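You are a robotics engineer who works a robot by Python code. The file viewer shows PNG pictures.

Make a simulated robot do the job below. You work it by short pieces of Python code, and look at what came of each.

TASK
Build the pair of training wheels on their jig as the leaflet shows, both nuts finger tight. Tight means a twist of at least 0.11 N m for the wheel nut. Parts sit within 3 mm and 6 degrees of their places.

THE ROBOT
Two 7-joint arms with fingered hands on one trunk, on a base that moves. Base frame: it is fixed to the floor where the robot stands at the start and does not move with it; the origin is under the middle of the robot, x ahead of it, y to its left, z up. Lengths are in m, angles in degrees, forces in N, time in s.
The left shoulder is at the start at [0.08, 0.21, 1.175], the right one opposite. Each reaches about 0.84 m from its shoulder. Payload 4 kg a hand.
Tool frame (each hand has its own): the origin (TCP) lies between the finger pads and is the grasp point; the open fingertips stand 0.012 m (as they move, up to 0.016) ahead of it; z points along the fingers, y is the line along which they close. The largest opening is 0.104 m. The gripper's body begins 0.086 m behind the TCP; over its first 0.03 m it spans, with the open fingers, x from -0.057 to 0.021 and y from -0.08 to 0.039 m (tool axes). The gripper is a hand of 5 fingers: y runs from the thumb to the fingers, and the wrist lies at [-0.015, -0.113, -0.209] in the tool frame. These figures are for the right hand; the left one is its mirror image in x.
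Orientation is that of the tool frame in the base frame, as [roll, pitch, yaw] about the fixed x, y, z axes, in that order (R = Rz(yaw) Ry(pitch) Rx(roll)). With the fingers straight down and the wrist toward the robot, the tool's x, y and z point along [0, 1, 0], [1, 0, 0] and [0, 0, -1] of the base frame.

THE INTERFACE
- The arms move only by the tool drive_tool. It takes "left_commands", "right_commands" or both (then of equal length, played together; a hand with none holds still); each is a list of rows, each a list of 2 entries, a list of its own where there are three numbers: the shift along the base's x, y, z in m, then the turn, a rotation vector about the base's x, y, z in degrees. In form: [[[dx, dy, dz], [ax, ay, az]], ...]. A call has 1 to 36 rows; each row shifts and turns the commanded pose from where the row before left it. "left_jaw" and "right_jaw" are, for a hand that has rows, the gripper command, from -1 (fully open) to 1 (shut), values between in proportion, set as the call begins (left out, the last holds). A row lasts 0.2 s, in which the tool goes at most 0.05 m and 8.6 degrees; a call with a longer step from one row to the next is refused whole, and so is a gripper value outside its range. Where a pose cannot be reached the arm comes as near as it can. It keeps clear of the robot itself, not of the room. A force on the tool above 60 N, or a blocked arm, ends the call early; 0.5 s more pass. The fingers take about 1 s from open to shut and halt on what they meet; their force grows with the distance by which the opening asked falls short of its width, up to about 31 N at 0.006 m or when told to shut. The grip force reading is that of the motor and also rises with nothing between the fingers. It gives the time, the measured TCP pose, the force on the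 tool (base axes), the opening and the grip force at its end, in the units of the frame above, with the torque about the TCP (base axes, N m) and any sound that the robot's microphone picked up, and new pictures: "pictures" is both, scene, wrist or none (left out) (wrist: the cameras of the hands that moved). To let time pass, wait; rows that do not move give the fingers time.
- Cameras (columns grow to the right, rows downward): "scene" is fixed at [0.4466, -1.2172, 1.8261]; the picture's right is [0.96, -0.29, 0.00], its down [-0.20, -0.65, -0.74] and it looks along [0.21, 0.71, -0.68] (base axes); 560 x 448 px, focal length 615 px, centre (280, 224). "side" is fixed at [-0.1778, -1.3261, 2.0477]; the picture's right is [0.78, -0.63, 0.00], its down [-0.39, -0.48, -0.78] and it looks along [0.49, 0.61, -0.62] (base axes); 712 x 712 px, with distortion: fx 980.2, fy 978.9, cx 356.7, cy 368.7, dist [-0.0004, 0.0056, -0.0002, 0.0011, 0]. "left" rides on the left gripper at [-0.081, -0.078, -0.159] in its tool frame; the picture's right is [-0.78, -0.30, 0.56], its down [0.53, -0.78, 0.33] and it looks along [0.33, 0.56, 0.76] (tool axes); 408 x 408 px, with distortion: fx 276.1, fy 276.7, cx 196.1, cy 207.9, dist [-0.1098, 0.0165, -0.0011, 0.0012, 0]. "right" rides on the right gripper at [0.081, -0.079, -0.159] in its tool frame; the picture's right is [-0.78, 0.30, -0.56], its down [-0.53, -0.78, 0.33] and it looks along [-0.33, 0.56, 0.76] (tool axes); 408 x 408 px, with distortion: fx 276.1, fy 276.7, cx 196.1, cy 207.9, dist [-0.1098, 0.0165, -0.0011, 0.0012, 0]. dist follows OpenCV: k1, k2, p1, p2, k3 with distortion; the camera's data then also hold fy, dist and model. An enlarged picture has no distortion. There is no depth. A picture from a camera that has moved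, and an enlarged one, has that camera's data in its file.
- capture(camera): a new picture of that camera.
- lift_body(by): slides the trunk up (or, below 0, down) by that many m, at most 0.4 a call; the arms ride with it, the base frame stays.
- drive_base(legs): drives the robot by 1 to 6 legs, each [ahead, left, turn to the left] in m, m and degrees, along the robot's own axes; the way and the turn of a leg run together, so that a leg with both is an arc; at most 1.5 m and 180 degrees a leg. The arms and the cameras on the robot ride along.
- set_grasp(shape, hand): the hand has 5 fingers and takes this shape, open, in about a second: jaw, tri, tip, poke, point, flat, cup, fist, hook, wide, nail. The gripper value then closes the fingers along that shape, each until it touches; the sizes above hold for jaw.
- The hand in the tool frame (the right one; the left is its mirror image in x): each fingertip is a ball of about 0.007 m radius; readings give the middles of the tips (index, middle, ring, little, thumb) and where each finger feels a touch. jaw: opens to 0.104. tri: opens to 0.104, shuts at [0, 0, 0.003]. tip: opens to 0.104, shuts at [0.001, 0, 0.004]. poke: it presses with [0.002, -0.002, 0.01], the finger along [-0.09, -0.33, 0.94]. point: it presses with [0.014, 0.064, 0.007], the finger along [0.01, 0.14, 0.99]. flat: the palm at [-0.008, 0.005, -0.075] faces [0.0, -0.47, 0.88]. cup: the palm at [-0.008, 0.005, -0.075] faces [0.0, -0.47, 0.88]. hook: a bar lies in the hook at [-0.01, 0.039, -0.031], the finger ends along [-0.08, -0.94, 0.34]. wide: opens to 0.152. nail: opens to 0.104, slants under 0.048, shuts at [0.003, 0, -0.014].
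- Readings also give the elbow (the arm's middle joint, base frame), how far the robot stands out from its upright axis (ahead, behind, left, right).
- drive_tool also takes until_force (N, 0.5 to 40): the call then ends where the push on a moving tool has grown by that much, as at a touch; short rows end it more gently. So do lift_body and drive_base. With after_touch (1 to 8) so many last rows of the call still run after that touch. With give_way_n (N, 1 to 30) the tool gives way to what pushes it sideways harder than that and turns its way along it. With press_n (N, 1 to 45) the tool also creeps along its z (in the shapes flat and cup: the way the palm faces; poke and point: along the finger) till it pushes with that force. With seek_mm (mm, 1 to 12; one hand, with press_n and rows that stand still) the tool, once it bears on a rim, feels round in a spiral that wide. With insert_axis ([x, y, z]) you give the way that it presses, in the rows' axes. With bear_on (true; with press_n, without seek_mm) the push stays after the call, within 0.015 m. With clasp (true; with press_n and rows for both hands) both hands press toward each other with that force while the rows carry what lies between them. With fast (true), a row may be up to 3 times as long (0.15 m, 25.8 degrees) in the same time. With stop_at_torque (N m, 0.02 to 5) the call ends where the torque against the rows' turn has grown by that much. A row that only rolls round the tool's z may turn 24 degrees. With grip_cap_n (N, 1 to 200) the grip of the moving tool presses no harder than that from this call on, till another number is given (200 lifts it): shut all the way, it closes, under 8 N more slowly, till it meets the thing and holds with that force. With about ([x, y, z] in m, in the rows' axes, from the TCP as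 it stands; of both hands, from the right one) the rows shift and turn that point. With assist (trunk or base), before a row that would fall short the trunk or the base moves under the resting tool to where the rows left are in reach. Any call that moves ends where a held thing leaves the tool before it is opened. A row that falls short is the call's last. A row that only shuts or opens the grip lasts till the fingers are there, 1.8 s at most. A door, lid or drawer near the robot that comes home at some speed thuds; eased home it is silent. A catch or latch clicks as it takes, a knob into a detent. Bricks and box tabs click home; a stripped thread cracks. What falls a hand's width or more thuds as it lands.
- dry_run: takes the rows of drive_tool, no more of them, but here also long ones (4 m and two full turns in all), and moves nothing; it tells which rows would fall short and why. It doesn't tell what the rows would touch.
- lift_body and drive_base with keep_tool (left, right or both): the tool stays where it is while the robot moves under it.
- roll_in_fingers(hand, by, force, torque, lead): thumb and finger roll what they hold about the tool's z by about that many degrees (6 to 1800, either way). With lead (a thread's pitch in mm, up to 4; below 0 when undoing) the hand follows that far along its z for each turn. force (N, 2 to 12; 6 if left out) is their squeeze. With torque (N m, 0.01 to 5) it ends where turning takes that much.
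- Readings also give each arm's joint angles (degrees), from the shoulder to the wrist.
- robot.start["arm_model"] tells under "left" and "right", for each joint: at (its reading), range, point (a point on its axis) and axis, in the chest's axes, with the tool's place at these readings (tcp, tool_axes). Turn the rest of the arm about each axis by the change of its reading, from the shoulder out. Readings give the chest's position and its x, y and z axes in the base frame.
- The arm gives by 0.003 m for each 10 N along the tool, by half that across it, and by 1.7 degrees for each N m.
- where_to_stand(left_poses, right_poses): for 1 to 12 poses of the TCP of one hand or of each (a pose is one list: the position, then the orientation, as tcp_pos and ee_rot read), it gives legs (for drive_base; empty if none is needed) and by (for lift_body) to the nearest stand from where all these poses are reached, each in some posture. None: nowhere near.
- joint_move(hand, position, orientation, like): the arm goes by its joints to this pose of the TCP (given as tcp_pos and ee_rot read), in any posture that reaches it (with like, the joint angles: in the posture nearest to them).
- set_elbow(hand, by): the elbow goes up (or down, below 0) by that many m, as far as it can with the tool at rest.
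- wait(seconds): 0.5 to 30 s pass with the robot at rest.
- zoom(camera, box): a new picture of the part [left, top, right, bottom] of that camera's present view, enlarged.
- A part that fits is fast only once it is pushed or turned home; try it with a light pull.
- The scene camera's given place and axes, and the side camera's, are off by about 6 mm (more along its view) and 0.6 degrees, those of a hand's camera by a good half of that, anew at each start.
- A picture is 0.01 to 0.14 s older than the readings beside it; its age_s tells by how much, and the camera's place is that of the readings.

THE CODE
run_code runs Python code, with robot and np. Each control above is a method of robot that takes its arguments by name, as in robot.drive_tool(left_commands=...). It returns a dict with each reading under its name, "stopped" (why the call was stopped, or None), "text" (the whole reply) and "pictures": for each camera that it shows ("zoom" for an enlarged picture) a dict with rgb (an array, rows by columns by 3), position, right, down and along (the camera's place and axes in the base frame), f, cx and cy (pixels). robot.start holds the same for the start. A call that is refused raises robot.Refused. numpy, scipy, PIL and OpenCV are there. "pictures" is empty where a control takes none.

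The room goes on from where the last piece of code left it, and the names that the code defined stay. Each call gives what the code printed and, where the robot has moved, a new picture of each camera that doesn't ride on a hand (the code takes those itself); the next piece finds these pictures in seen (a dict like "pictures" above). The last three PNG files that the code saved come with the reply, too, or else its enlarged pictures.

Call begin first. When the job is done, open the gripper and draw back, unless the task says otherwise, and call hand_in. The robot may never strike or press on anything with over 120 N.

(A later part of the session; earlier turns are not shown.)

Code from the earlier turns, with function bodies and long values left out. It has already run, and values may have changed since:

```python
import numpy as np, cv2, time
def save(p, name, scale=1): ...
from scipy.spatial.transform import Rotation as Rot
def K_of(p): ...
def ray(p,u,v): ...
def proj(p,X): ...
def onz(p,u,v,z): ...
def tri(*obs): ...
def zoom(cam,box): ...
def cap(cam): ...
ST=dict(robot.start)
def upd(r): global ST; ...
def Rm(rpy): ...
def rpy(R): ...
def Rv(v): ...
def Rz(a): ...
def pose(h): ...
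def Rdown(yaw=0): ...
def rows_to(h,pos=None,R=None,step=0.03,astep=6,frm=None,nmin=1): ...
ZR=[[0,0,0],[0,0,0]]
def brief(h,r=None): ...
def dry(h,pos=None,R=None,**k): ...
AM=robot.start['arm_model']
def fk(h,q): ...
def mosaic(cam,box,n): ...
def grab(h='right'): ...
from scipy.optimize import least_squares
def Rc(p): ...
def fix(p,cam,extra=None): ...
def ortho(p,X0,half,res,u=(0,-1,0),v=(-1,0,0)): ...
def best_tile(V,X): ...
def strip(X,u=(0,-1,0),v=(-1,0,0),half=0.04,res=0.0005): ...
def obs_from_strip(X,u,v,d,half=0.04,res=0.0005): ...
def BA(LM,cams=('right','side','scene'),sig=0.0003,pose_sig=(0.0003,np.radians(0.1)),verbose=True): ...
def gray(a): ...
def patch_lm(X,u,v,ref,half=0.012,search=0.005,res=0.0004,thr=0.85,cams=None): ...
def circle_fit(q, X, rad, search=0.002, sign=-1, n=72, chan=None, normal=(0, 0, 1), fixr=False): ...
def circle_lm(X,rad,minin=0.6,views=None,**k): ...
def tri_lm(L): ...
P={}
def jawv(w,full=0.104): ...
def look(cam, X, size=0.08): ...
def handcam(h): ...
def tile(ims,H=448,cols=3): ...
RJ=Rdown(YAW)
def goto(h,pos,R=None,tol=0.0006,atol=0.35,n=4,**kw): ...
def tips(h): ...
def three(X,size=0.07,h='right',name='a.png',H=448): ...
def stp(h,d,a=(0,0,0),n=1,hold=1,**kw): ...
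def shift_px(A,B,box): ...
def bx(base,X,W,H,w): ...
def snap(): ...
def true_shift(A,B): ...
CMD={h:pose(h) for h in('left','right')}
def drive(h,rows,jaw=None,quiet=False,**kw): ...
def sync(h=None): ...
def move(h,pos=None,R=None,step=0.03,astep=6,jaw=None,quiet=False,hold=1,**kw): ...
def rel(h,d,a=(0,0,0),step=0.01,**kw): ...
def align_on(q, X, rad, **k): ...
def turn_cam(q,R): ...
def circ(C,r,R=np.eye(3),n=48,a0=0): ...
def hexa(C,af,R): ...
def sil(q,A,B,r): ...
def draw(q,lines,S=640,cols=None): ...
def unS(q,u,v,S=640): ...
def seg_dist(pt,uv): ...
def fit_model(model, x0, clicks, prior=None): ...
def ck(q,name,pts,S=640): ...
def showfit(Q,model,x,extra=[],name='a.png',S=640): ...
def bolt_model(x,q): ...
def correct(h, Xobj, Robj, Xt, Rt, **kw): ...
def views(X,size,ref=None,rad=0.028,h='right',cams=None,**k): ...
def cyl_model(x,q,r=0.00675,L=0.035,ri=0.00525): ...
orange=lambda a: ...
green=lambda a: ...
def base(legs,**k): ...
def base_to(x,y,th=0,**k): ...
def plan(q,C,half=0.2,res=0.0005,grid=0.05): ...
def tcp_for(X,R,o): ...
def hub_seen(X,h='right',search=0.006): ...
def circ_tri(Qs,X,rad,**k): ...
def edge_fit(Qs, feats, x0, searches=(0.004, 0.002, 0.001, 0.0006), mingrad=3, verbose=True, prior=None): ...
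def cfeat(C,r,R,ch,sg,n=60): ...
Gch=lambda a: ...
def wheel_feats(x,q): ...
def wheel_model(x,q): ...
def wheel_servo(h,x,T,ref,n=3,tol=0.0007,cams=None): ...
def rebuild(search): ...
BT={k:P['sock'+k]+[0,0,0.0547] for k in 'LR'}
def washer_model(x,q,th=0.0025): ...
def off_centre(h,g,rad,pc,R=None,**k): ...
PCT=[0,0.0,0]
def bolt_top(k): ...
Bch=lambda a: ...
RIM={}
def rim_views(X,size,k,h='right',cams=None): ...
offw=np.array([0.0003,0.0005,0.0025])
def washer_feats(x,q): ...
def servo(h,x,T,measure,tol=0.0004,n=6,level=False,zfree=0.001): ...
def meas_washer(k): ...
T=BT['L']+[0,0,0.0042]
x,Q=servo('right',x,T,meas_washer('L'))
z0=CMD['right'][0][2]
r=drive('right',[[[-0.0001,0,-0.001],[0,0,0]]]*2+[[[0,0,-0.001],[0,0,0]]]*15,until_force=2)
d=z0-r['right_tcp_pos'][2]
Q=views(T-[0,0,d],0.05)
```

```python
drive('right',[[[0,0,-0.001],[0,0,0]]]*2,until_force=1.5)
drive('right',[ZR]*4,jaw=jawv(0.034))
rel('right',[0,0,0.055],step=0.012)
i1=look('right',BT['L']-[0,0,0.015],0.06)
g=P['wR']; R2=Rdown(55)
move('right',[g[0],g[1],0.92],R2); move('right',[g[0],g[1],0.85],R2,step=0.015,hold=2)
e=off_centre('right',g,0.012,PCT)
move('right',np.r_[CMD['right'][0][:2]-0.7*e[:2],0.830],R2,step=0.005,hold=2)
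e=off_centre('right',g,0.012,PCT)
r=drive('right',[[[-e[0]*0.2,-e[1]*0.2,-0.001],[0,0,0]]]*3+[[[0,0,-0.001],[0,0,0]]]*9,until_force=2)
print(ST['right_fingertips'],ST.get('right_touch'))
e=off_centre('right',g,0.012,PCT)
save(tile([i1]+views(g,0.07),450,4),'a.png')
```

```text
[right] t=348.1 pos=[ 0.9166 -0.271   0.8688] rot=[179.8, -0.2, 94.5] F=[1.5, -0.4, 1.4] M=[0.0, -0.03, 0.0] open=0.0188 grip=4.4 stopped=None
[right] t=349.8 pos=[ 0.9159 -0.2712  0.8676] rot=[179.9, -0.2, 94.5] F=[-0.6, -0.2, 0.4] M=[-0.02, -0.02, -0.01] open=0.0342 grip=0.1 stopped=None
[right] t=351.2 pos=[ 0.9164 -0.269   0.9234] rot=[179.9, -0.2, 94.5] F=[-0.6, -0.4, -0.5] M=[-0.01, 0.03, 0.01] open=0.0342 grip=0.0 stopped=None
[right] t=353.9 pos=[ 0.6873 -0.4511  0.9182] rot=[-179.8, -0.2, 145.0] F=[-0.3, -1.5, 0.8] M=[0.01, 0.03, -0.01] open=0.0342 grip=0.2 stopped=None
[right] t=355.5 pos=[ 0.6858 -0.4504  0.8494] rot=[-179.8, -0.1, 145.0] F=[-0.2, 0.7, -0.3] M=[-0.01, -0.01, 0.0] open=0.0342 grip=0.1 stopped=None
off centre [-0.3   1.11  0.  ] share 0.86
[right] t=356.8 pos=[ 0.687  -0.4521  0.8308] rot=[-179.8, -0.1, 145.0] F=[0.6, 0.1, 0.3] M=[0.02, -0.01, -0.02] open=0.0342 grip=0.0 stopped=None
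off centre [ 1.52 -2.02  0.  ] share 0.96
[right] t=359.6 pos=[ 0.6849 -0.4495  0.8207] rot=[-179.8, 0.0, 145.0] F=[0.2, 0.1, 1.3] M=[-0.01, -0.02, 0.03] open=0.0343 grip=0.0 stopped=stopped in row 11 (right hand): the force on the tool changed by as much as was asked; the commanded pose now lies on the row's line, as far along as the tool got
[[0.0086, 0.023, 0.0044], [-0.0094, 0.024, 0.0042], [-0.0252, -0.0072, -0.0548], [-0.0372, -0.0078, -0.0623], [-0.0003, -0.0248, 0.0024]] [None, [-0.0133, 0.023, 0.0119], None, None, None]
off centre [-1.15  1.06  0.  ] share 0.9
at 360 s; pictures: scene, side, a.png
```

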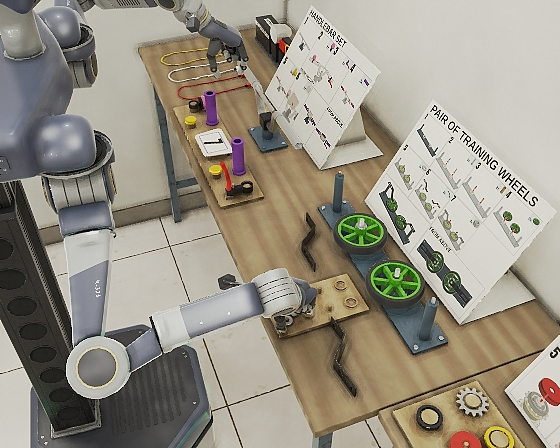

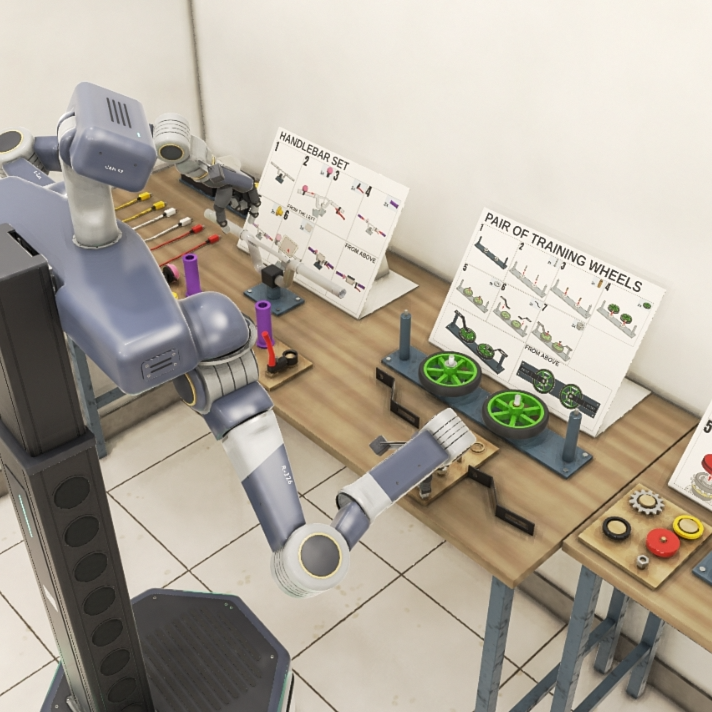

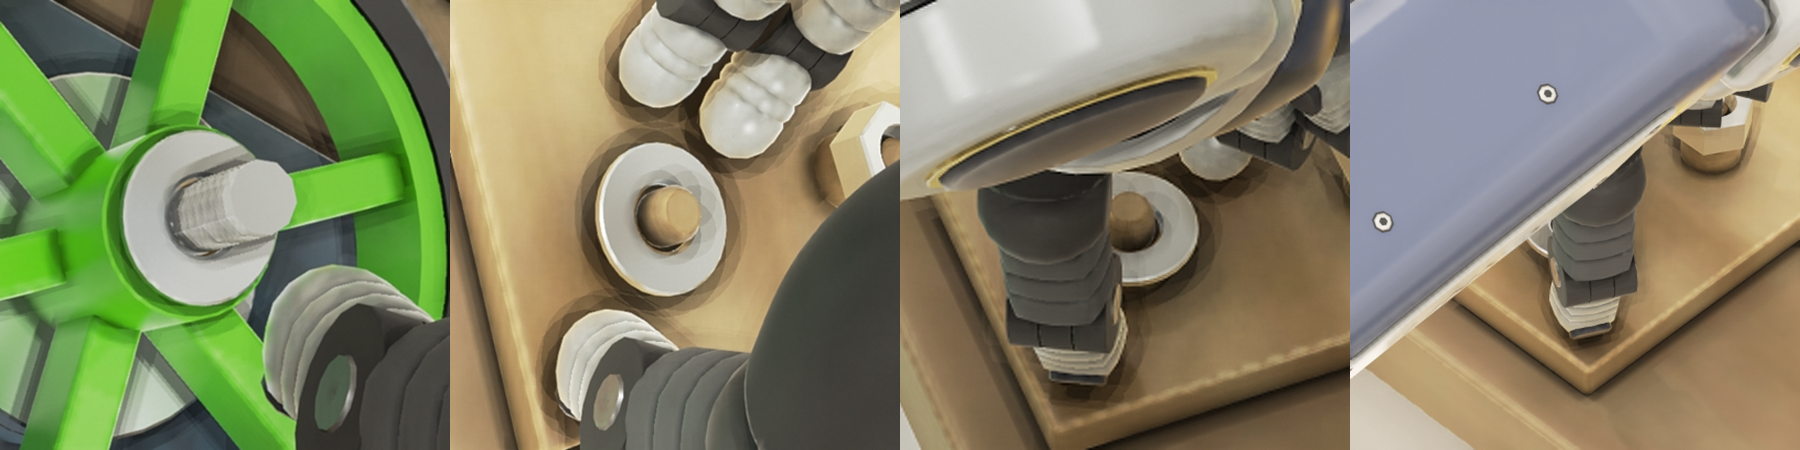

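```python
drive('right',[[[0.0014,-0.0008,0.001],[0,0,0]],ZR,ZR]); print(ST.get('right_touch'))
r=drive('right',[ZR]*8,jaw=1,grip_cap_n=6); print(ST['right_fingertips'],ST.get('right_touch'))
rel('right',[0,0,0.015],step=0.003); print(ST['right_fingertips'],ST.get('right_touch'))
i1=look('right',g+[0,0,0.015],0.06); save(i1,'b.png')
assert ST['right_opening']>0.012
rel('right',[0,0,0.085],step=0.015)
T=BT['R']+[0,0,0.008]
move('right',np.r_[(T-RJ@offw)[:2],0.92],RJ,step=0.02,astep=4)
move('right',T-RJ@offw,RJ,step=0.008,hold=2)
Q=rim_views(T-[0,0,0.004],0.05,'R')
x=edge_fit(Q,washer_feats,np.r_[T,0,0],searches=(0.003,0.0015,0.0008,0.0005),prior=lambda y:y[3:5]*0.05); print((x[:3]-BT['R'])*1000,x[3:])
showfit(Q,lambda x,q:washer_model(x,q,0.002),x,extra=[circ(BT['R'],0.005)])
```

```text
[right] t=360.2 pos=[ 0.686  -0.4509  0.8214] rot=[-179.8, -0.1, 145.0] F=[0.4, -1.2, 0.1] M=[0.02, 0.01, -0.02] open=0.0343 grip=0.0 stopped=None
[None, [-0.0133, 0.023, 0.0119], None, None, None]
[right] t=362.8 pos=[ 0.6862 -0.4506  0.8214] rot=[-179.8, -0.1, 145.0] F=[0.7, 1.3, 0.8] M=[0.02, -0.01, 0.0] open=0.016 grip=6.6 stopped=None
[[0.0083, 0.0139, 0.0037], [-0.0092, 0.0127, 0.0041], [-0.0249, -0.0052, -0.0654], [-0.0364, -0.0061, -0.071], [-0.0002, -0.0181, 0.0032]] [[0.0073, 0.0092, 0.0041], [-0.0056, 0.0091, 0.0037], None, None, [0.0004, -0.0127, 0.0031]]
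[right] t=364.4 pos=[ 0.6869 -0.4517  0.837 ] rot=[-179.7, -0.1, 145.0] F=[0.8, 0.3, 0.1] M=[-0.05, -0.01, -0.01] open=0.016 grip=5.7 stopped=None
[[0.0083, 0.0139, 0.0037], [-0.0092, 0.0127, 0.0041], [-0.0252, -0.0053, -0.0659], [-0.0364, -0.0061, -0.071], [-0.0002, -0.0181, 0.0032]] [[0.0068, 0.009, 0.0048], [-0.0063, 0.0093, 0.0038], None, None, [0.0004, -0.0115, 0.0037]]
[right] t=366.0 pos=[ 0.6851 -0.4517  0.9218] rot=[-179.7, 0.0, 145.0] F=[0.3, -0.7, -0.3] M=[-0.01, -0.02, 0.04] open=0.016 grip=6.1 stopped=None
[right] t=369.5 pos=[ 0.9302 -0.4368  0.9191] rot=[179.9, 0.3, 94.6] F=[0.2, -0.1, -0.4] M=[-0.02, -0.04, -0.02] open=0.0155 grip=6.2 stopped=None
[right] t=370.7 pos=[ 0.9292 -0.437   0.8918] rot=[180.0, 0.3, 94.6] F=[-0.3, -0.8, 0.4] M=[-0.02, -0.02, -0.02] open=0.0155 grip=5.7 stopped=None
align right [0.41 0.45 0.  ] 0.8
edge fit: inliers 172 of 263 per view [102, 90, 69]
[-2.2395 -0.0441  8.2201] [-0.4077  1.5165]
at 371 s; pictures: scene, side, b.png, a.png
```

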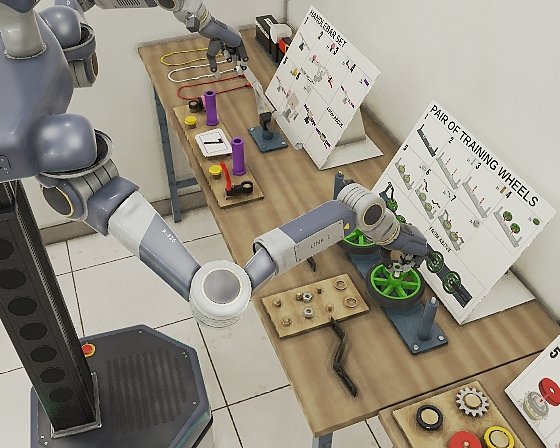

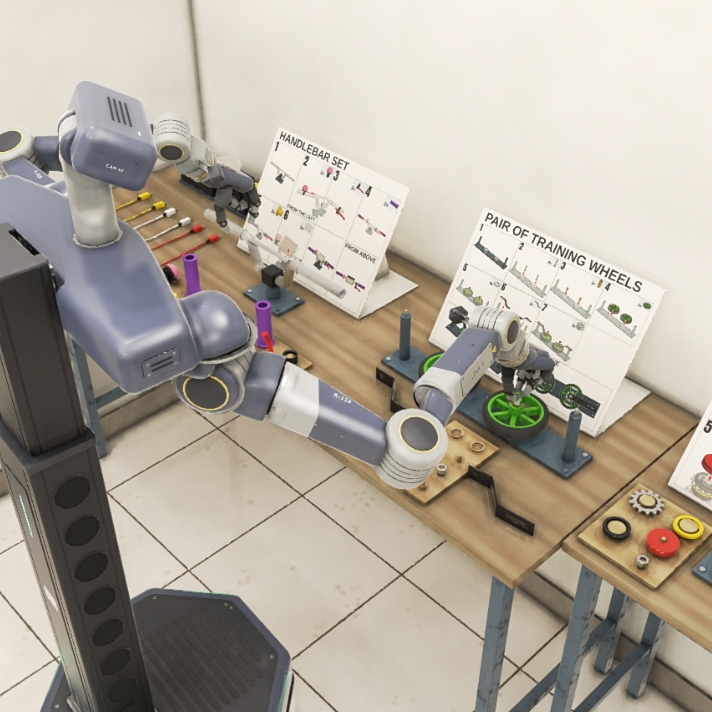

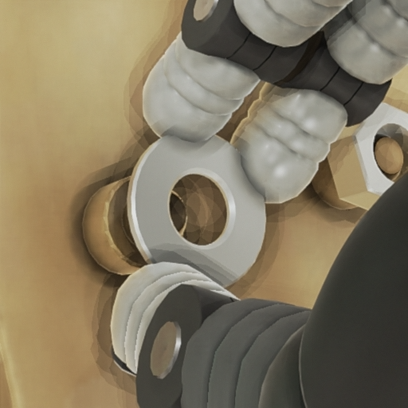

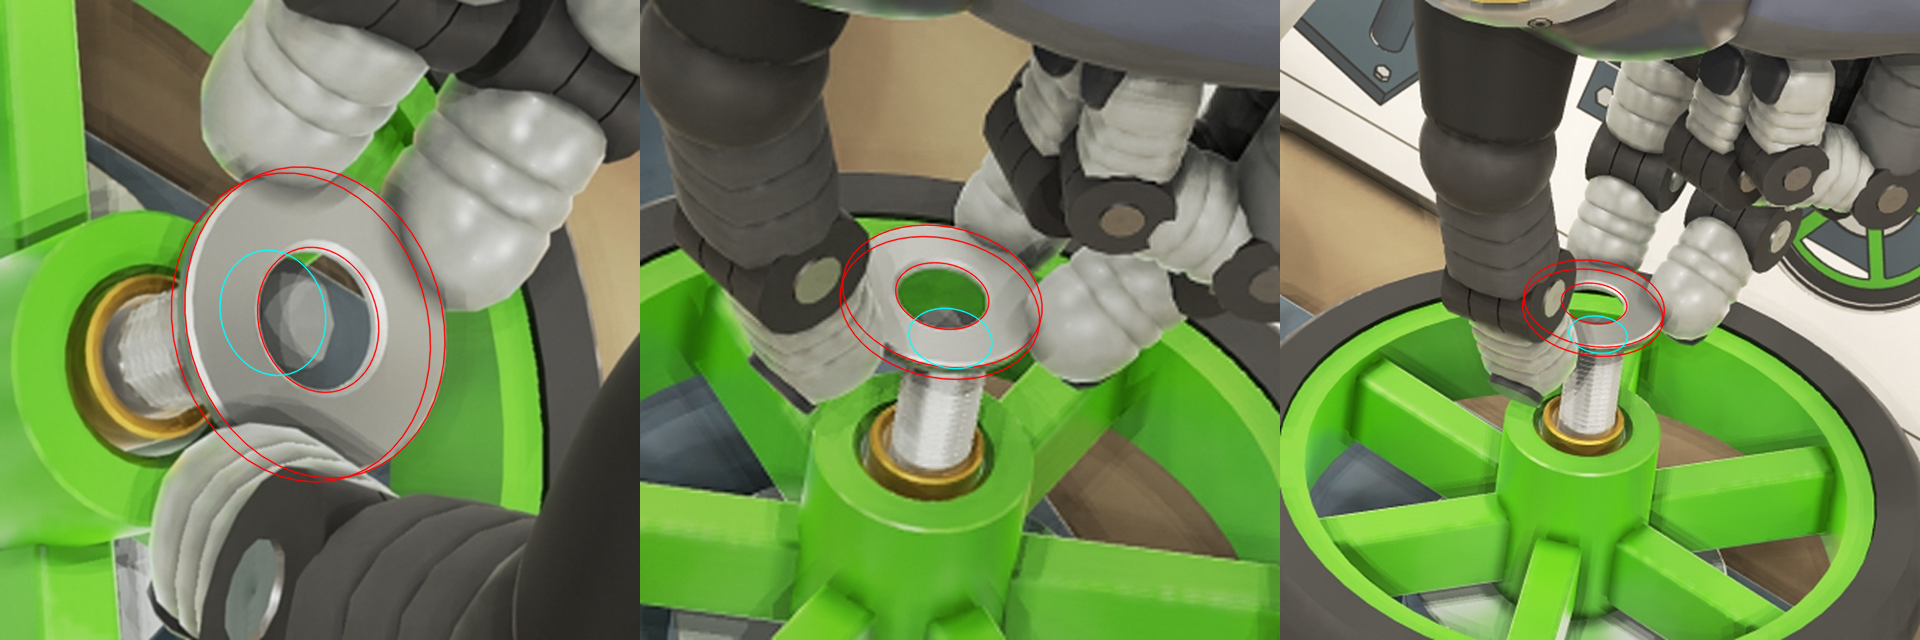

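```python
T=BT['R']+[0,0,0.0042]
x,Q=servo('right',x,T,meas_washer('R'))
z0=CMD['right'][0][2]
if np.linalg.norm((x[:3]-T)[:2])<0.0005:
    r=drive('right',[[[0,0,-0.001],[0,0,0]]]*17,until_force=2); d=z0-r['right_tcp_pos'][2]; print(d,ST.get('right_touch'))
    Q=views(T-[0,0,d],0.05)
save(tile(Q,500),'a.png')
```

```text
align right [-0.36 -0.15  0.  ] 0.79
edge fit: inliers 176 of 262 per view [102, 89, 69]
  servo [-0.27  0.83  1.79] [-0.18  1.58]
align right [0.64 1.02 0.  ] 0.78
edge fit: inliers 179 of 257 per view [98, 89, 68]
  servo [ 1.2   0.46 -0.64] [1.3  2.01]
align right [1.41 0.24 0.  ] 0.78
edge fit: inliers 161 of 255 per view [97, 87, 69]
  servo [-0.08 -0.25 -0.47] [0.79 2.35]
[right] t=377.2 pos=[ 0.9326 -0.4383  0.8708] rot=[179.9, 0.3, 94.6] F=[-0.4, 1.0, 0.7] M=[0.02, -0.03, -0.02] open=0.0154 grip=5.9 stopped=None
0.01662749902039884 [[0.0071, 0.0098, 0.004], [-0.0065, 0.0099, 0.0039], None, None, [0.0004, -0.0113, 0.0031]]
at 377 s; pictures: scene, side, a.png
```

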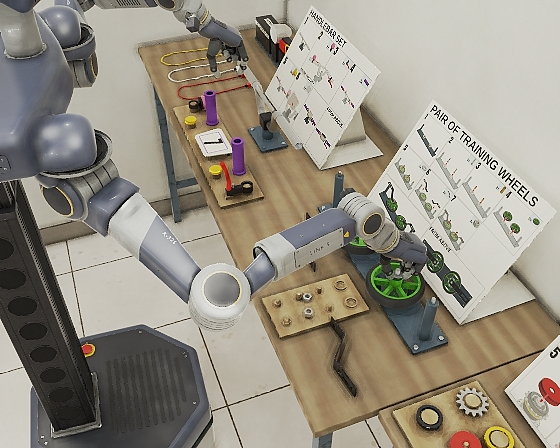

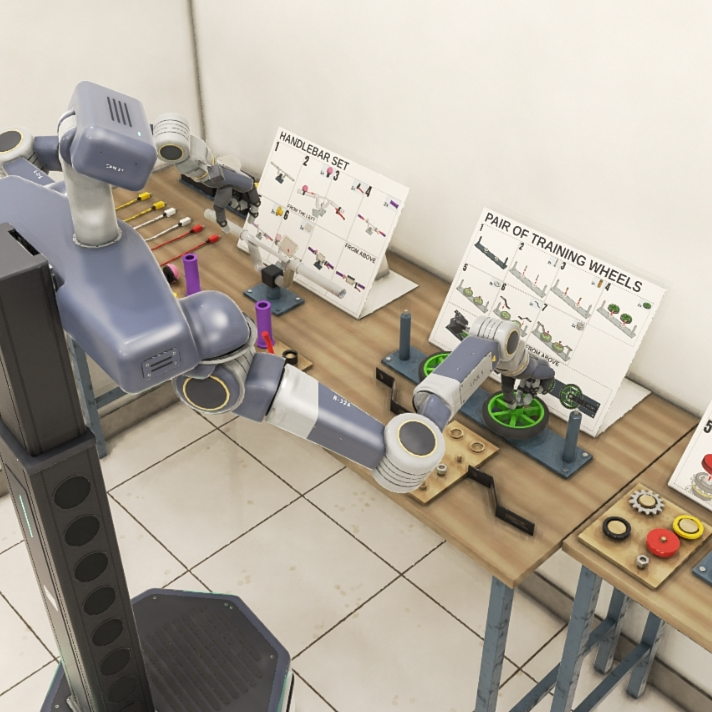

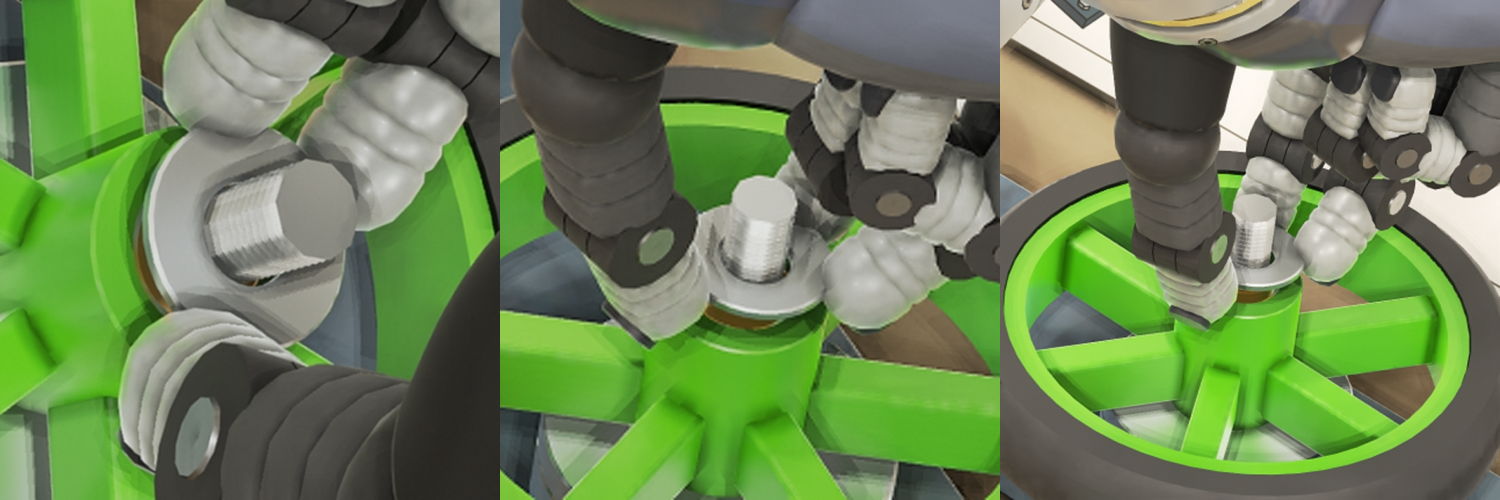

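```python
drive('right',[[[0,0,-0.001],[0,0,0]]],until_force=1.5)
drive('right',[ZR]*4,jaw=jawv(0.034))
rel('right',[0,0,0.07],step=0.012)
i1=look('right',BT['R']-[0,0,0.015],0.06)
move('right',[0.78,-0.58,0.97],RJ)
qR=look('right',[0.76,-0.56,0.82],0.24)
move('right',[0.82,-0.30,0.97],RJ)
qL=look('right',[0.81,-0.24,0.82],0.24)
move('right',[0.66,-0.62,1.06],RJ)
save(np.hstack([plan(qL,[0.80,-0.24,0.828],0.1,0.00025,0.02),plan(qR,[0.75,-0.56,0.828],0.1,0.00025,0.02)]),'a.png')
qLs=[look(c,[0.80,-0.24,0.815],0.2) for c in('scene','side')]
move('right',[0.70,-0.30,1.06],RJ)
qRs=[look(c,[0.75,-0.56,0.815],0.2) for c in('scene','side')]
save(np.vstack([np.hstack([draw(q,[],700) for q in qLs]),np.hstack([draw(q,[],700) for q in qRs])]),'b.png'); save(i1,'c.png')
```

```text
[right] t=377.7 pos=[ 0.931  -0.4385  0.8697] rot=[179.9, 0.3, 94.6] F=[0.2, 0.5, 0.5] M=[0.01, 0.0, 0.0] open=0.0154 grip=6.1 stopped=None
[right] t=379.5 pos=[ 0.931  -0.4385  0.8696] rot=[179.9, 0.3, 94.6] F=[-0.2, 0.2, 1.2] M=[0.0, -0.02, 0.0] open=0.034 grip=0.1 stopped=None
[right] t=381.3 pos=[ 0.9304 -0.4372  0.9396] rot=[179.9, 0.3, 94.6] F=[0.2, -0.3, 0.1] M=[0.02, 0.03, -0.04] open=0.034 grip=0.0 stopped=None
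[right] t=383.3 pos=[ 0.7794 -0.5808  0.9711] rot=[-179.8, 0.0, 95.0] F=[0.6, 0.4, -0.8] M=[0.02, 0.03, -0.01] open=0.034 grip=0.1 stopped=None
[right] t=385.9 pos=[ 0.8206 -0.2994  0.9711] rot=[-180.0, -0.3, 94.9] F=[-0.2, 0.7, 0.4] M=[0.03, 0.0, -0.02] open=0.034 grip=0.0 stopped=None
[right] t=389.0 pos=[ 0.6607 -0.619   1.059 ] rot=[-180.0, -0.4, 94.9] F=[-0.7, 0.4, 0.9] M=[0.0, 0.0, -0.01] open=0.034 grip=0.1 stopped=None
[right] t=391.9 pos=[ 0.7001 -0.299   1.0589] rot=[180.0, -0.1, 95.0] F=[0.3, 0.4, -0.5] M=[-0.01, 0.02, 0.0] open=0.034 grip=0.0 stopped=None
at 392 s; pictures: scene, side, a.png, b.png, c.png
```

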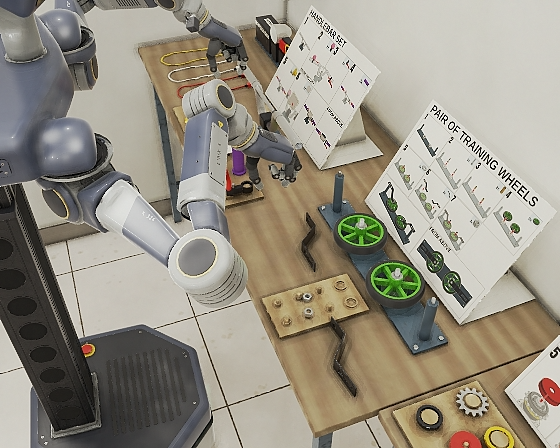

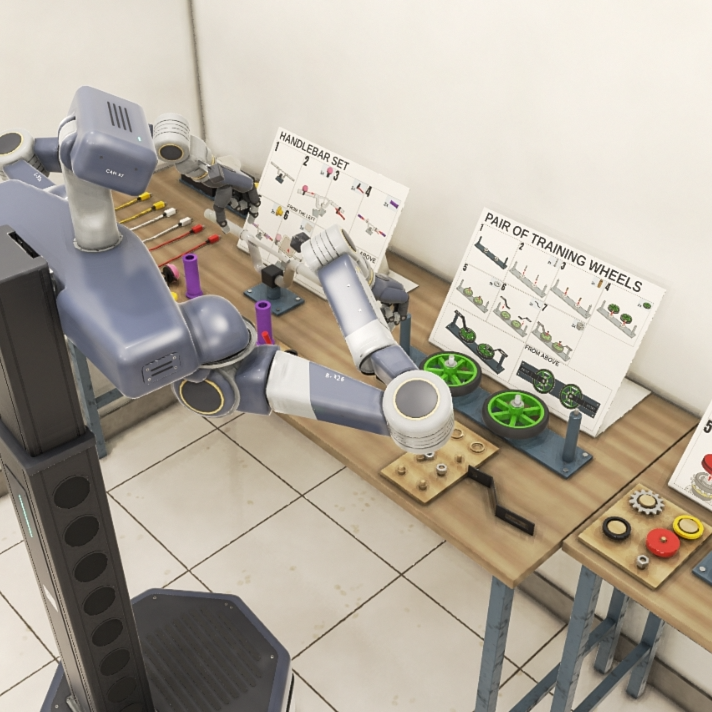

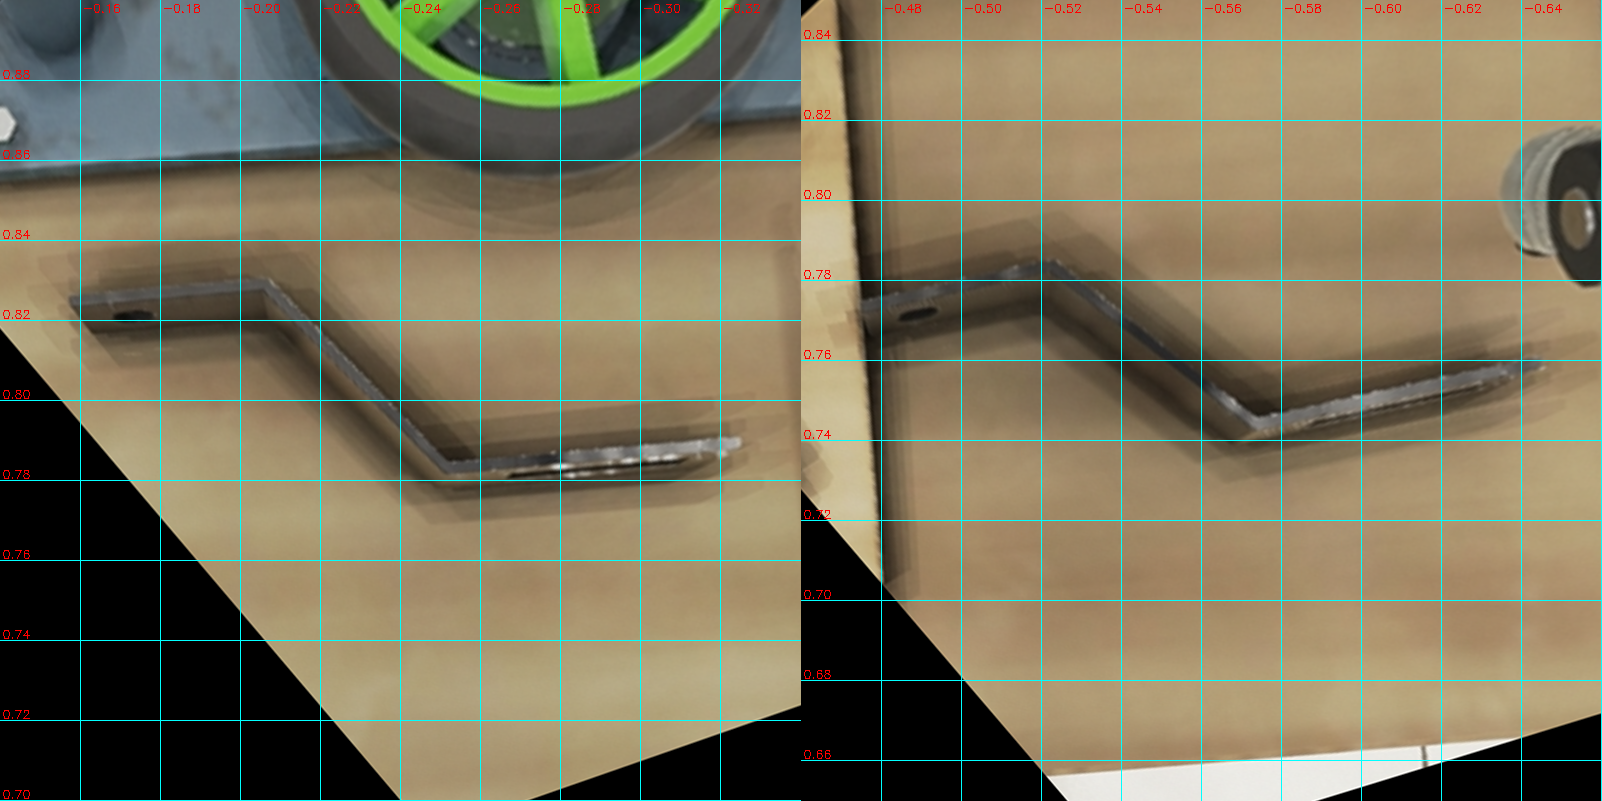

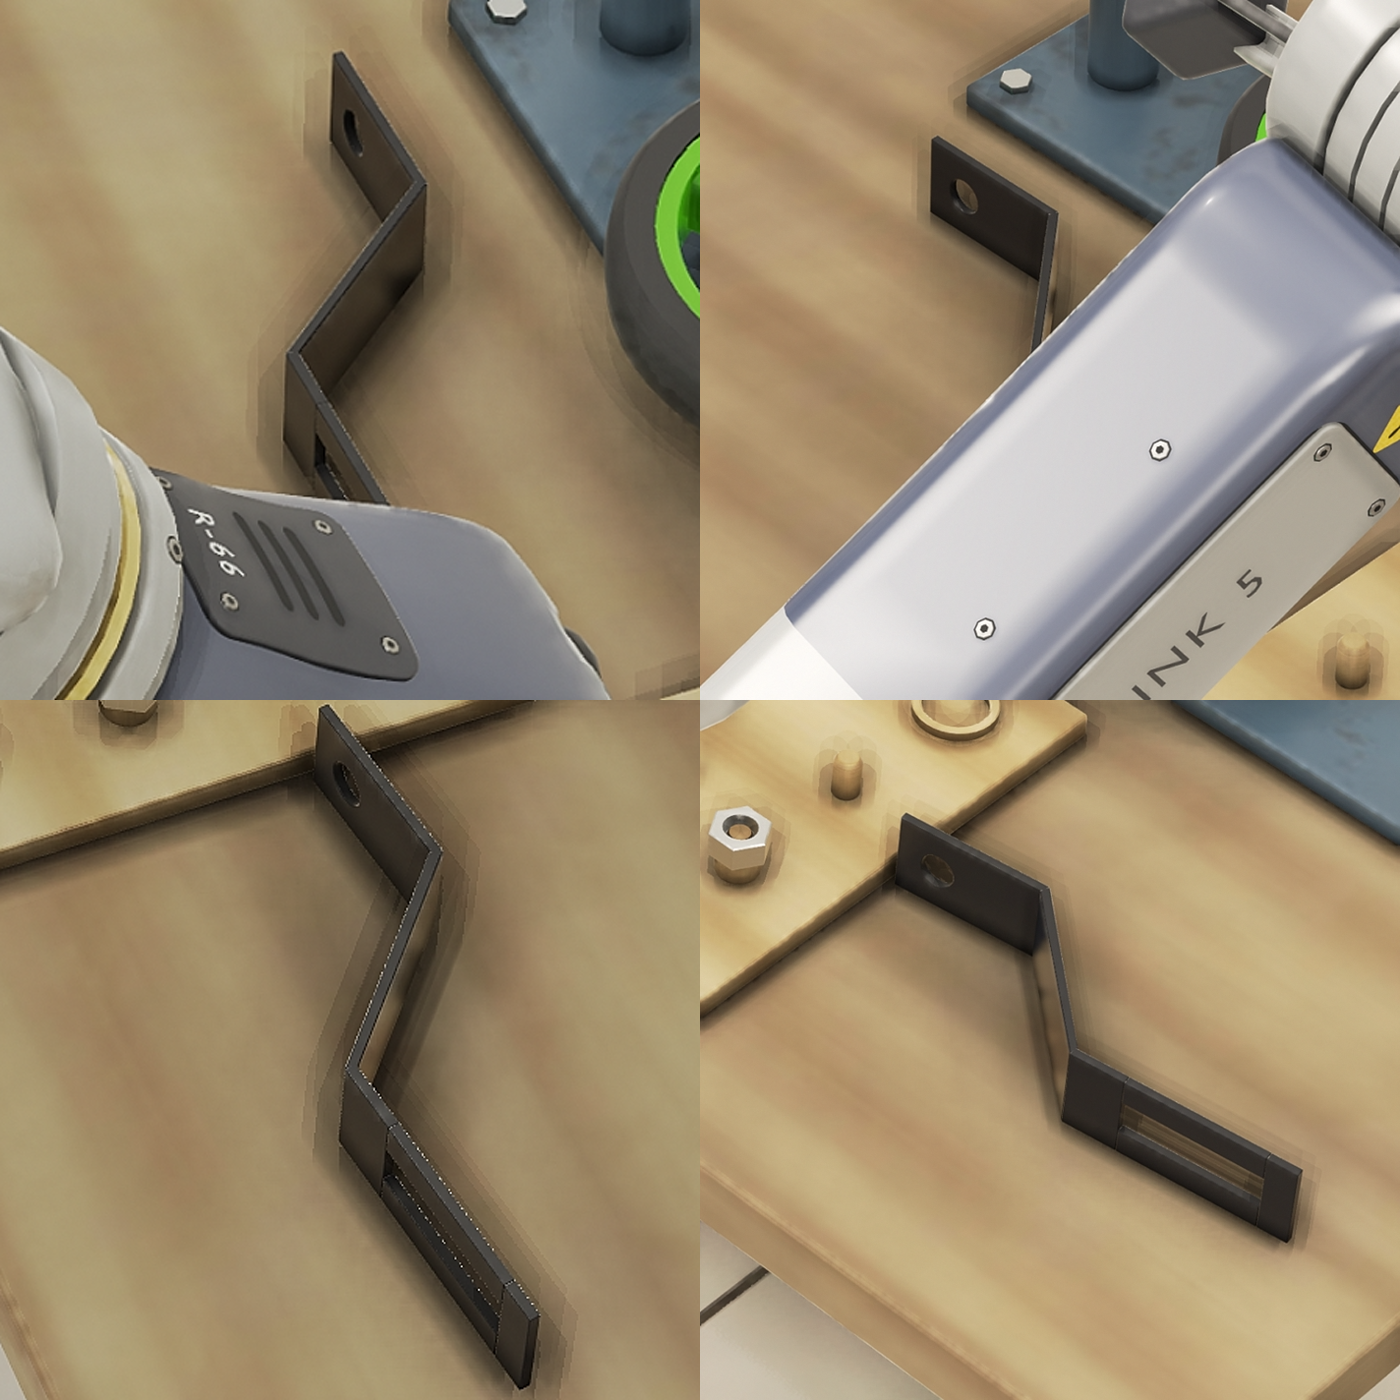

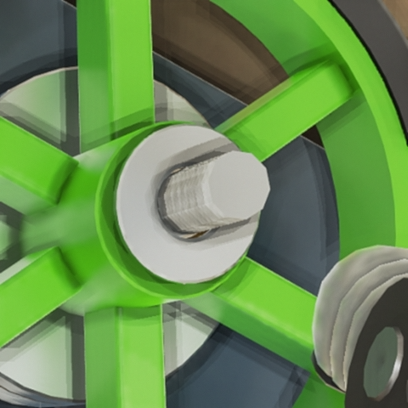

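```python
BRD=np.array([-14,35,77,150,50,28,93,138,6.0])   # hole end, bend 1, bend 2, slot end, offset, width, slot from, slot to, slot half width
def br_pts(d=None):
    l0,l1,l2,l3,off,w,s0,s1,sw=(BRD if d is None else d)/1000; t=0.0015
    k=t*np.tan(np.arctan2(off,l2-l1)/2)
    # columns: L, W, N
    top=[(l0,t),(l1-k,t),(l2-k,off+t),(l3,off+t)]; bot=[(l0,-t),(l1+k,-t),(l2+k,off-t),(l3,off-t)]
    E={}
    for nm,pr in(('t',top),('b',bot)):
        for sn,sg in(('+',1),('-',-1)): E[nm+sn]=np.array([[l,sg*w/2,n] for l,n in pr])
    E['slot']=np.array([[s0,-sw,off+t],[s1,-sw,off+t],[s1,sw,off+t],[s0,sw,off+t],[s0,-sw,off+t]])
    E['hole']=circ([0,0,t],0.0055); E['hc']=np.array([[0,0,t]]*2)
    return E
def br_model_R(R0_):
    def m(x,q):
        R=Rv(x[3:6])@R0_; E=br_pts(np.array(x[6:]) if len(x)>6 else None); o={k:[np.array(x[:3])+v@R.T] for k,v in E.items()}
        o['x']=[np.array([o['t+'][0][i],o['t-'][0][i]]) for i in range(4)]
        return o
    return m
def Redge(yaw): return Rz(yaw)@np.array([[0,-1,0],[0,0,1],[-1,0,0.]]).T   # L=-y, W=+z, N=-x
sc_,sd_=qRs
cl=ck(sd_,'t+*',[(202,117),(341,190),(370,350),(596,470)],700)+ck(sd_,'t-*',[(196,184),(334,253),(362,420),(586,542)],700)+ck(sd_,'slot*',[(423,397),(419,429),(564,474),(560,508)],700)+ck(sd_,'hc*',[(236,170)],700)
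cl+=ck(sc_,'t+*',[(319,7),(430,153),(346,371),(528,618)],700)+ck(sc_,'t-*',[(315,76),(339,440),(520,689)],700)+ck(sc_,'hc*',[(346,84)],700)
cl+=[(qR,*proj(qR,[a-0.0015,b,0.828]),'t+*') for a,b in[(0.7745,-0.475),(0.7838,-0.5225),(0.7445,-0.574),(0.759,-0.645)]]
mR=br_model_R(Redge(11))
x=fit_model(mR,np.r_[0.777,-0.489,0.816,0,0,0,BRD],cl,prior=lambda y:y[3:5]*3); print(x)
BRD=np.array(x[6:]); xBR=x[:3].copy(); RBR=Rv(x[3:6])@Redge(11)
showfit([qR,sc_,sd_],mR,x)
```

```text
rms mm 0.399 max 1.15
[  0.776   -0.4878   0.8158  -0.0675  -0.016    1.0757 -13.2601  35.8453  77.4165 149.9439  49.1574  27.6724  94.4647 140.4854   6.8014]
at 392 s; pictures: a.png
```

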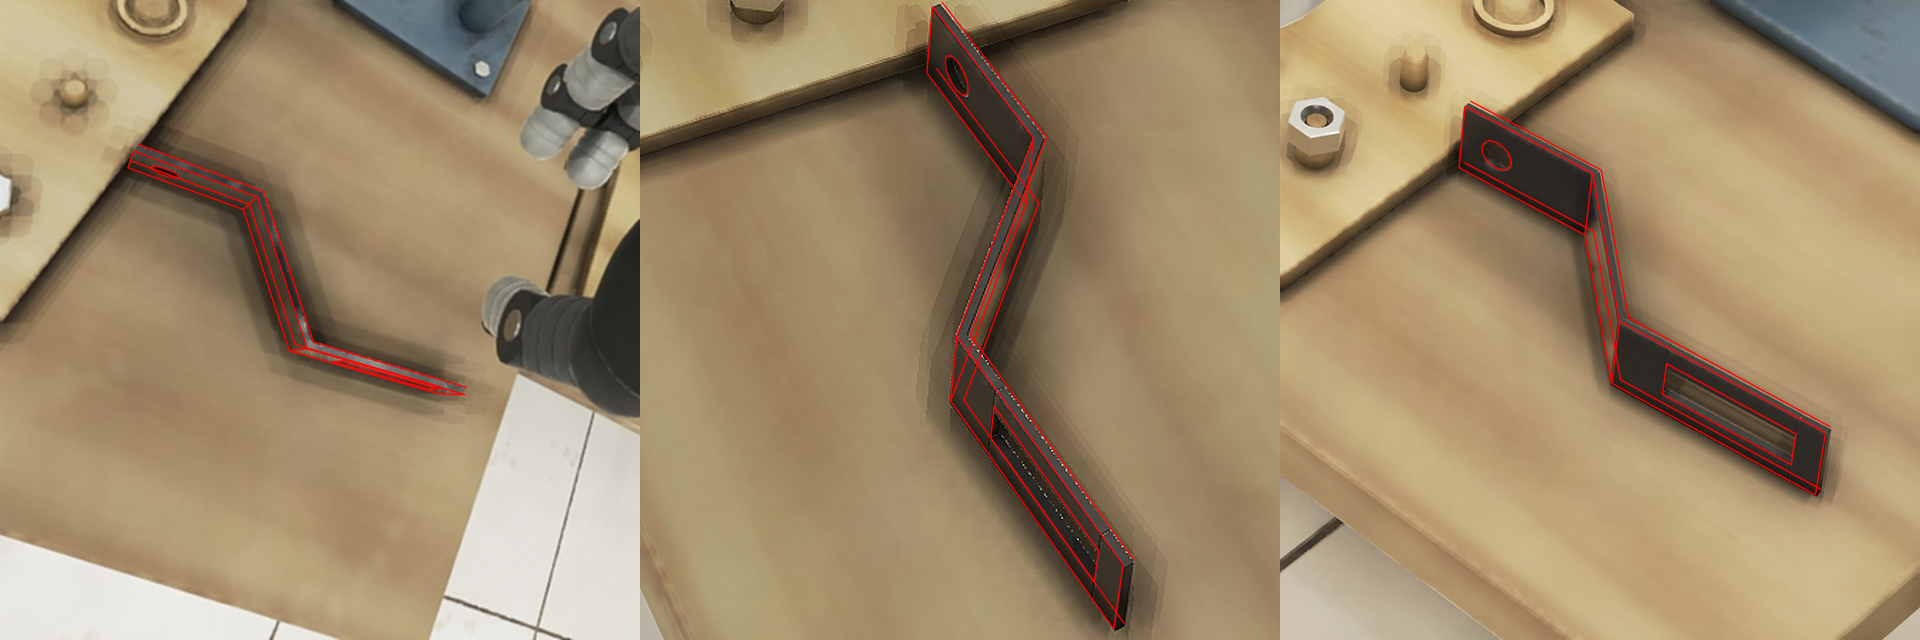

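```python
BRD=np.array([-13.5,35.5,77.5,150,49.6,28,94.5,140.5,6.7])
LIM=np.array(AM['left']['range'])
def chest(): return np.array(ST['chest position']),np.array(ST['chest axes']).T
def ik(h,pos,R,q0,ch=None,w=0.002):
    c,Rch=ch or chest(); pl=Rch.T@(np.array(pos)-c); Rl=Rch.T@R; mid=np.array([65,75,-75,100,60,-70,20.])
    def f(q):
        p,Rq,_=fk(h,q); return np.r_[(p-pl)*100,Rot.from_matrix(Rq@Rl.T).as_rotvec()*10,(q-mid)*w*np.array([1,1,1,.5,1,1,.3])]
    s=least_squares(f,np.clip(q0,LIM[:,0]+1,LIM[:,1]-1),bounds=(LIM[:,0],LIM[:,1]),max_nfev=60)
    pts=fk(h,s.x)[2]@Rch.T+c
    return s.x,np.linalg.norm(s.fun[:6]),pts
def Rroll(yaw,roll): return Rz(yaw)@Rv([0,roll,0])@Redge(0)
def toolR(y,z): y=np.array(y,float);z=np.array(z,float); return np.stack([np.cross(y,z),y,z],1)
A_R=toolR([0,0,-1],[0,-1,0]); A_p=np.array([0.0205,0.0075,0.0])           # in bracket axes (L,W,N)
B_R1=toolR([0,1,0],[0,0,-1]); B_R2=toolR([0,-1,0],[0,0,-1]); B_p=np.array([0.091,0,0.0496+0.003])
ch=(np.array([0.2,-0.25,1.17]),np.eye(3)); qn=np.array([65,75,-75,100,60,-70,20.])
for name,BR in(('R',B_R1),('L',B_R2)):
  for yaw in(0,30,60,-30):
    for roll in(0,30,60):
        Rb=Rroll(yaw,roll); X=np.array([0.74,-0.20,0.93])
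        qa,ea,pa=ik('left',X+Rb@A_p,Rb@A_R,qn,ch)
        sols=[ik('right',X+Rb@B_p,Rb@BR,np.r_[qn[:6],j7],ch) for j7 in((20,) if name=='R' else(-150,160))]
        for qb,eb,pb in sols:
            print(name,yaw,roll,'A',qa.round(),round(ea,2),'B',qb.round(),round(eb,2),'wristB',pb[5].round(2),'elbB',pb[3].round(2),'dw',np.linalg.norm(pa[5]-pb[5]).round(2))
```

```text
R 0 0 A [ 20.  82. -87.  92.  47. -81.  73.] 0.0 B [  17.   52. -133.   80.  -70. -115.  122.] 0.0 wristB [ 0.48 -0.31  0.82] elbB [ 0.51 -0.54  1.  ] dw 0.38
R 0 30 A [  9.  83. -77.  59.  72. -93.  48.] 0.0 B [  21.   68. -126.  109.  -37. -105.  112.] 0.01 wristB [ 0.46 -0.31  0.96] elbB [ 0.53 -0.58  1.07] dw 0.38
R 0 60 A [ -15.   87.  -65.    2.   71. -106.   18.] 0.78 B [  26.   80. -101.  115.    9.  -89.   95.] 0.0 wristB [ 0.51 -0.31  1.1 ] elbB [ 0.53 -0.6   1.12] dw 0.36
R 30 0 A [  9.  86. -90.  81.  50. -97. 100.] 0.0 B [  59.   27. -103.   73.   32.   58.   -4.] 0.0 wristB [ 0.57 -0.42  0.82] elbB [ 0.33 -0.59  0.91] dw 0.38
R 30 30 A [ 10.  84. -78.  60.  71. -96.  77.] 0.0 B [ 73.  24. -97. 103.  56.  -3. -32.] 0.0 wristB [ 0.55 -0.43  0.96] elbB [ 0.29 -0.58  0.9 ] dw 0.38
R 30 60 A [  -3.   83.  -63.   16.   80. -106.   50.] 0.01 B [ 45.  57. -81. 106.  28. -46.  34.] 0.0 wristB [ 0.59 -0.41  1.1 ] elbB [ 0.44 -0.65  1.01] dw 0.38
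R 60 0 A [  -1.   86.  -90.   64.   55. -109.  119.] 0.0 B [ 29.  48. -92.  39.  29.  79.  34.] 0.01 wristB [ 0.7  -0.48  0.82] elbB [ 0.46 -0.58  0.97] dw 0.38
R 60 30 A [ 11.  84. -79.  61.  72. -99. 107.] 0.0 B [ 34.  34. -48.  71. 119. -49. -89.] 0.0 wristB [ 0.69 -0.5   0.96] elbB [ 0.4  -0.56  0.92] dw 0.38
R 60 60 A [ 16.  77. -67.  46.  88. -98.  89.] 0.0 B [ 32.  58. -61.  77.  88. -49. -40.] 0.0 wristB [ 0.72 -0.45  1.1 ] elbB [ 0.48 -0.61  1.  ] dw 0.38
R -30 0 A [ 30.  75. -81.  94.  56. -68.  35.] 0.0 B [ -15.   26.  -74.   61.  -96. -115.   96.] 0.01 wristB [ 0.46 -0.16  0.82] elbB [ 0.41 -0.45  0.9 ] dw 0.38
R -30 30 A [  9.  83. -76.  60.  74. -92.  19.] 0.0 B [ -11.   32.  -74.   87.  -70. -115.   80.] 0.01 wristB [ 0.44 -0.15  0.96] elbB [ 0.43 -0.45  0.91] dw 0.38
R -30 60 A [ -21.   87.  -70.    2.   67. -106.   -7.] 0.87 B [  -7.   99. -113.   99.   48. -115.  133.] 0.0 wristB [ 0.49 -0.18  1.1 ] elbB [ 0.57 -0.44  1.22] dw 0.36
L 0 0 A [ 20.  82. -87.  92.  47. -81.  73.] 0.0 B [  16.   77. -112.  113.   18.  -90.  -71.] 0.0 wristB [ 0.48 -0.28  1.04] elbB [ 0.55 -0.56  1.11] dw 0.19
L 0 0 A [ 20.  82. -87.  92.  47. -81.  73.] 0.0 B [ 72. -54. -82. 113. -47. -44. 172.] 0.01 wristB [ 0.48 -0.28  1.04] elbB [ 0.18 -0.23  1.  ] dw 0.19
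L 0 30 A [  9.  83. -77.  59.  72. -93.  48.] 0.0 B [ 19.  85. -89. 102.  63. -89. -97.] 0.0 wristB [ 0.57 -0.28  1.16] elbB [ 0.55 -0.58  1.15] dw 0.19
L 0 30 A [  9.  83. -77.  59.  72. -93.  48.] 0.0 B [-75.  56.  61. 102. -54. -99. 172.] 0.02 wristB [ 0.57 -0.28  1.16] elbB [ 0.33 -0.22  0.99] dw 0.19
L 0 60 A [ -15.   87.  -65.    2.   71. -106.   18.] 0.78 B [  11.   86.  -75.   70.   87. -106. -121.] 0.0 wristB [ 0.71 -0.28  1.21] elbB [ 0.57 -0.53  1.15] dw 0.18
L 0 60 A [ -15.   87.  -65.    2.   71. -106.   18.] 0.78 B [ -55.   81.   67.   70.  -74. -115.  169.] 0.01 wristB [ 0.71 -0.28  1.21] elbB [ 0.43 -0.21  1.11] dw 0.18
L 30 0 A [  9.  86. -90.  81.  50. -97. 100.] 0.0 B [  50.   61. -101.  111.   23.  -49. -133.] 0.0 wristB [ 0.55 -0.4   1.04] elbB [ 0.43 -0.67  1.03] dw 0.19
L 30 0 A [  9.  86. -90.  81.  50. -97. 100.] 0.0 B [ 24.  13. -41. 111.  17. -68. 172.] 0.01 wristB [ 0.55 -0.4   1.04] elbB [ 0.32 -0.49  0.88] dw 0.19
L 30 30 A [ 10.  84. -78.  60.  71. -96.  77.] 0.0 B [  31.   80.  -83.   97.   68.  -79. -145.] 0.0 wristB [ 0.63 -0.35  1.16] elbB [ 0.52 -0.63  1.11] dw 0.19
L 30 30 A [ 10.  84. -78.  60.  71. -96.  77.] 0.0 B [ -14.   40.   -3.   97.    8. -114.  172.] 0.01 wristB [ 0.63 -0.35  1.16] elbB [ 0.45 -0.42  0.93] dw 0.19
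L 30 60 A [  -3.   83.  -63.   16.   80. -106.   50.] 0.01 B [   8.   87.  -75.   58.   82. -108. -160.] 0.0 wristB [ 0.75 -0.28  1.21] elbB [ 0.57 -0.52  1.15] dw 0.19
L 30 60 A [  -3.   83.  -63.   16.   80. -106.   50.] 0.01 B [  -3.  119. -147.   55.  155.  -78.  172.] 1.65 wristB [ 0.77 -0.31  1.21] elbB [ 0.53 -0.46  1.33] dw 0.2
L 60 0 A [  -1.   86.  -90.   64.   55. -109.  119.] 0.0 B [  33.  100. -132.   84.   21.   15. -104.] 0.01 wristB [ 0.67 -0.46  1.04] elbB [ 0.52 -0.63  1.24] dw 0.19
L 60 0 A [  -1.   86.  -90.   64.   55. -109.  119.] 0.0 B [ 43.  51. -72.  84.  77. -54. 144.] 0.0 wristB [ 0.67 -0.46  1.04] elbB [ 0.43 -0.63  0.98] dw 0.19
L 60 30 A [ 11.  84. -79.  61.  72. -99. 107.] 0.0 B [  28.   98. -103.   85.   90.  -54. -172.] 2.08 wristB [ 0.68 -0.36  1.15] elbB [ 0.53 -0.61  1.22] dw 0.18
L 60 30 A [ 11.  84. -79.  61.  72. -99. 107.] 0.0 B [ 27.  75. -73.  76.  77. -80. 165.] 0.0 wristB [ 0.72 -0.39  1.16] elbB [ 0.53 -0.6   1.09] dw 0.19
L 60 60 A [ 16.  77. -67.  46.  88. -98.  89.] 0.0 B [   6.   98.  -96.   61.   90.  -89. -172.] 3.3 wristB [ 0.73 -0.25  1.2 ] elbB [ 0.57 -0.51  1.22] dw 0.19
L 60 60 A [ 16.  77. -67.  46.  88. -98.  89.] 0.0 B [  -1.   89.  -74.   41.   74. -106.  160.] 0.0 wristB [ 0.79 -0.27  1.21] elbB [ 0.58 -0.47  1.16] dw 0.19
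L -30 0 A [ 30.  75. -81.  94.  56. -68.  35.] 0.0 B [ -13.   80. -106.   89.   42. -112.  -47.] 0.0 wristB [ 0.48 -0.13  1.04] elbB [ 0.57 -0.41  1.12] dw 0.19
L -30 0 A [ 30.  75. -81.  94.  56. -68.  35.] 0.0 B [ 65. -66. -70. 114. -44. -27. 172.] 5.28 wristB [ 0.44 -0.26  1.03] elbB [ 0.14 -0.22  1.05] dw 0.26
L -30 30 A [  9.  83. -76.  60.  74. -92.  19.] 0.0 B [   1.   87.  -89.   91.   67. -102.  -62.] 0.0 wristB [ 0.55 -0.18  1.16] elbB [ 0.58 -0.48  1.15] dw 0.19
L -30 30 A [  9.  83. -76.  60.  74. -92.  19.] 0.0 B [  91.  -66. -105.  109.  -60.  -89.  172.] 5.05 wristB [ 0.53 -0.27  1.16] elbB [ 0.26 -0.19  1.04] dw 0.23
L -30 60 A [ -21.   87.  -70.    2.   67. -106.   -7.] 0.87 B [   9.   85.  -75.   76.   89. -102.  -83.] 0.0 wristB [ 0.67 -0.25  1.21] elbB [ 0.57 -0.52  1.14] dw 0.17
L -30 60 A [ -21.   87.  -70.    2.   67. -106.   -7.] 0.87 B [-67. 102.  95.  90. -90. -92. 172.] 3.66 wristB [ 0.64 -0.31  1.21] elbB [ 0.37 -0.18  1.24] dw 0.2
at 392 s; pictures: none, as the robot has not moved
```

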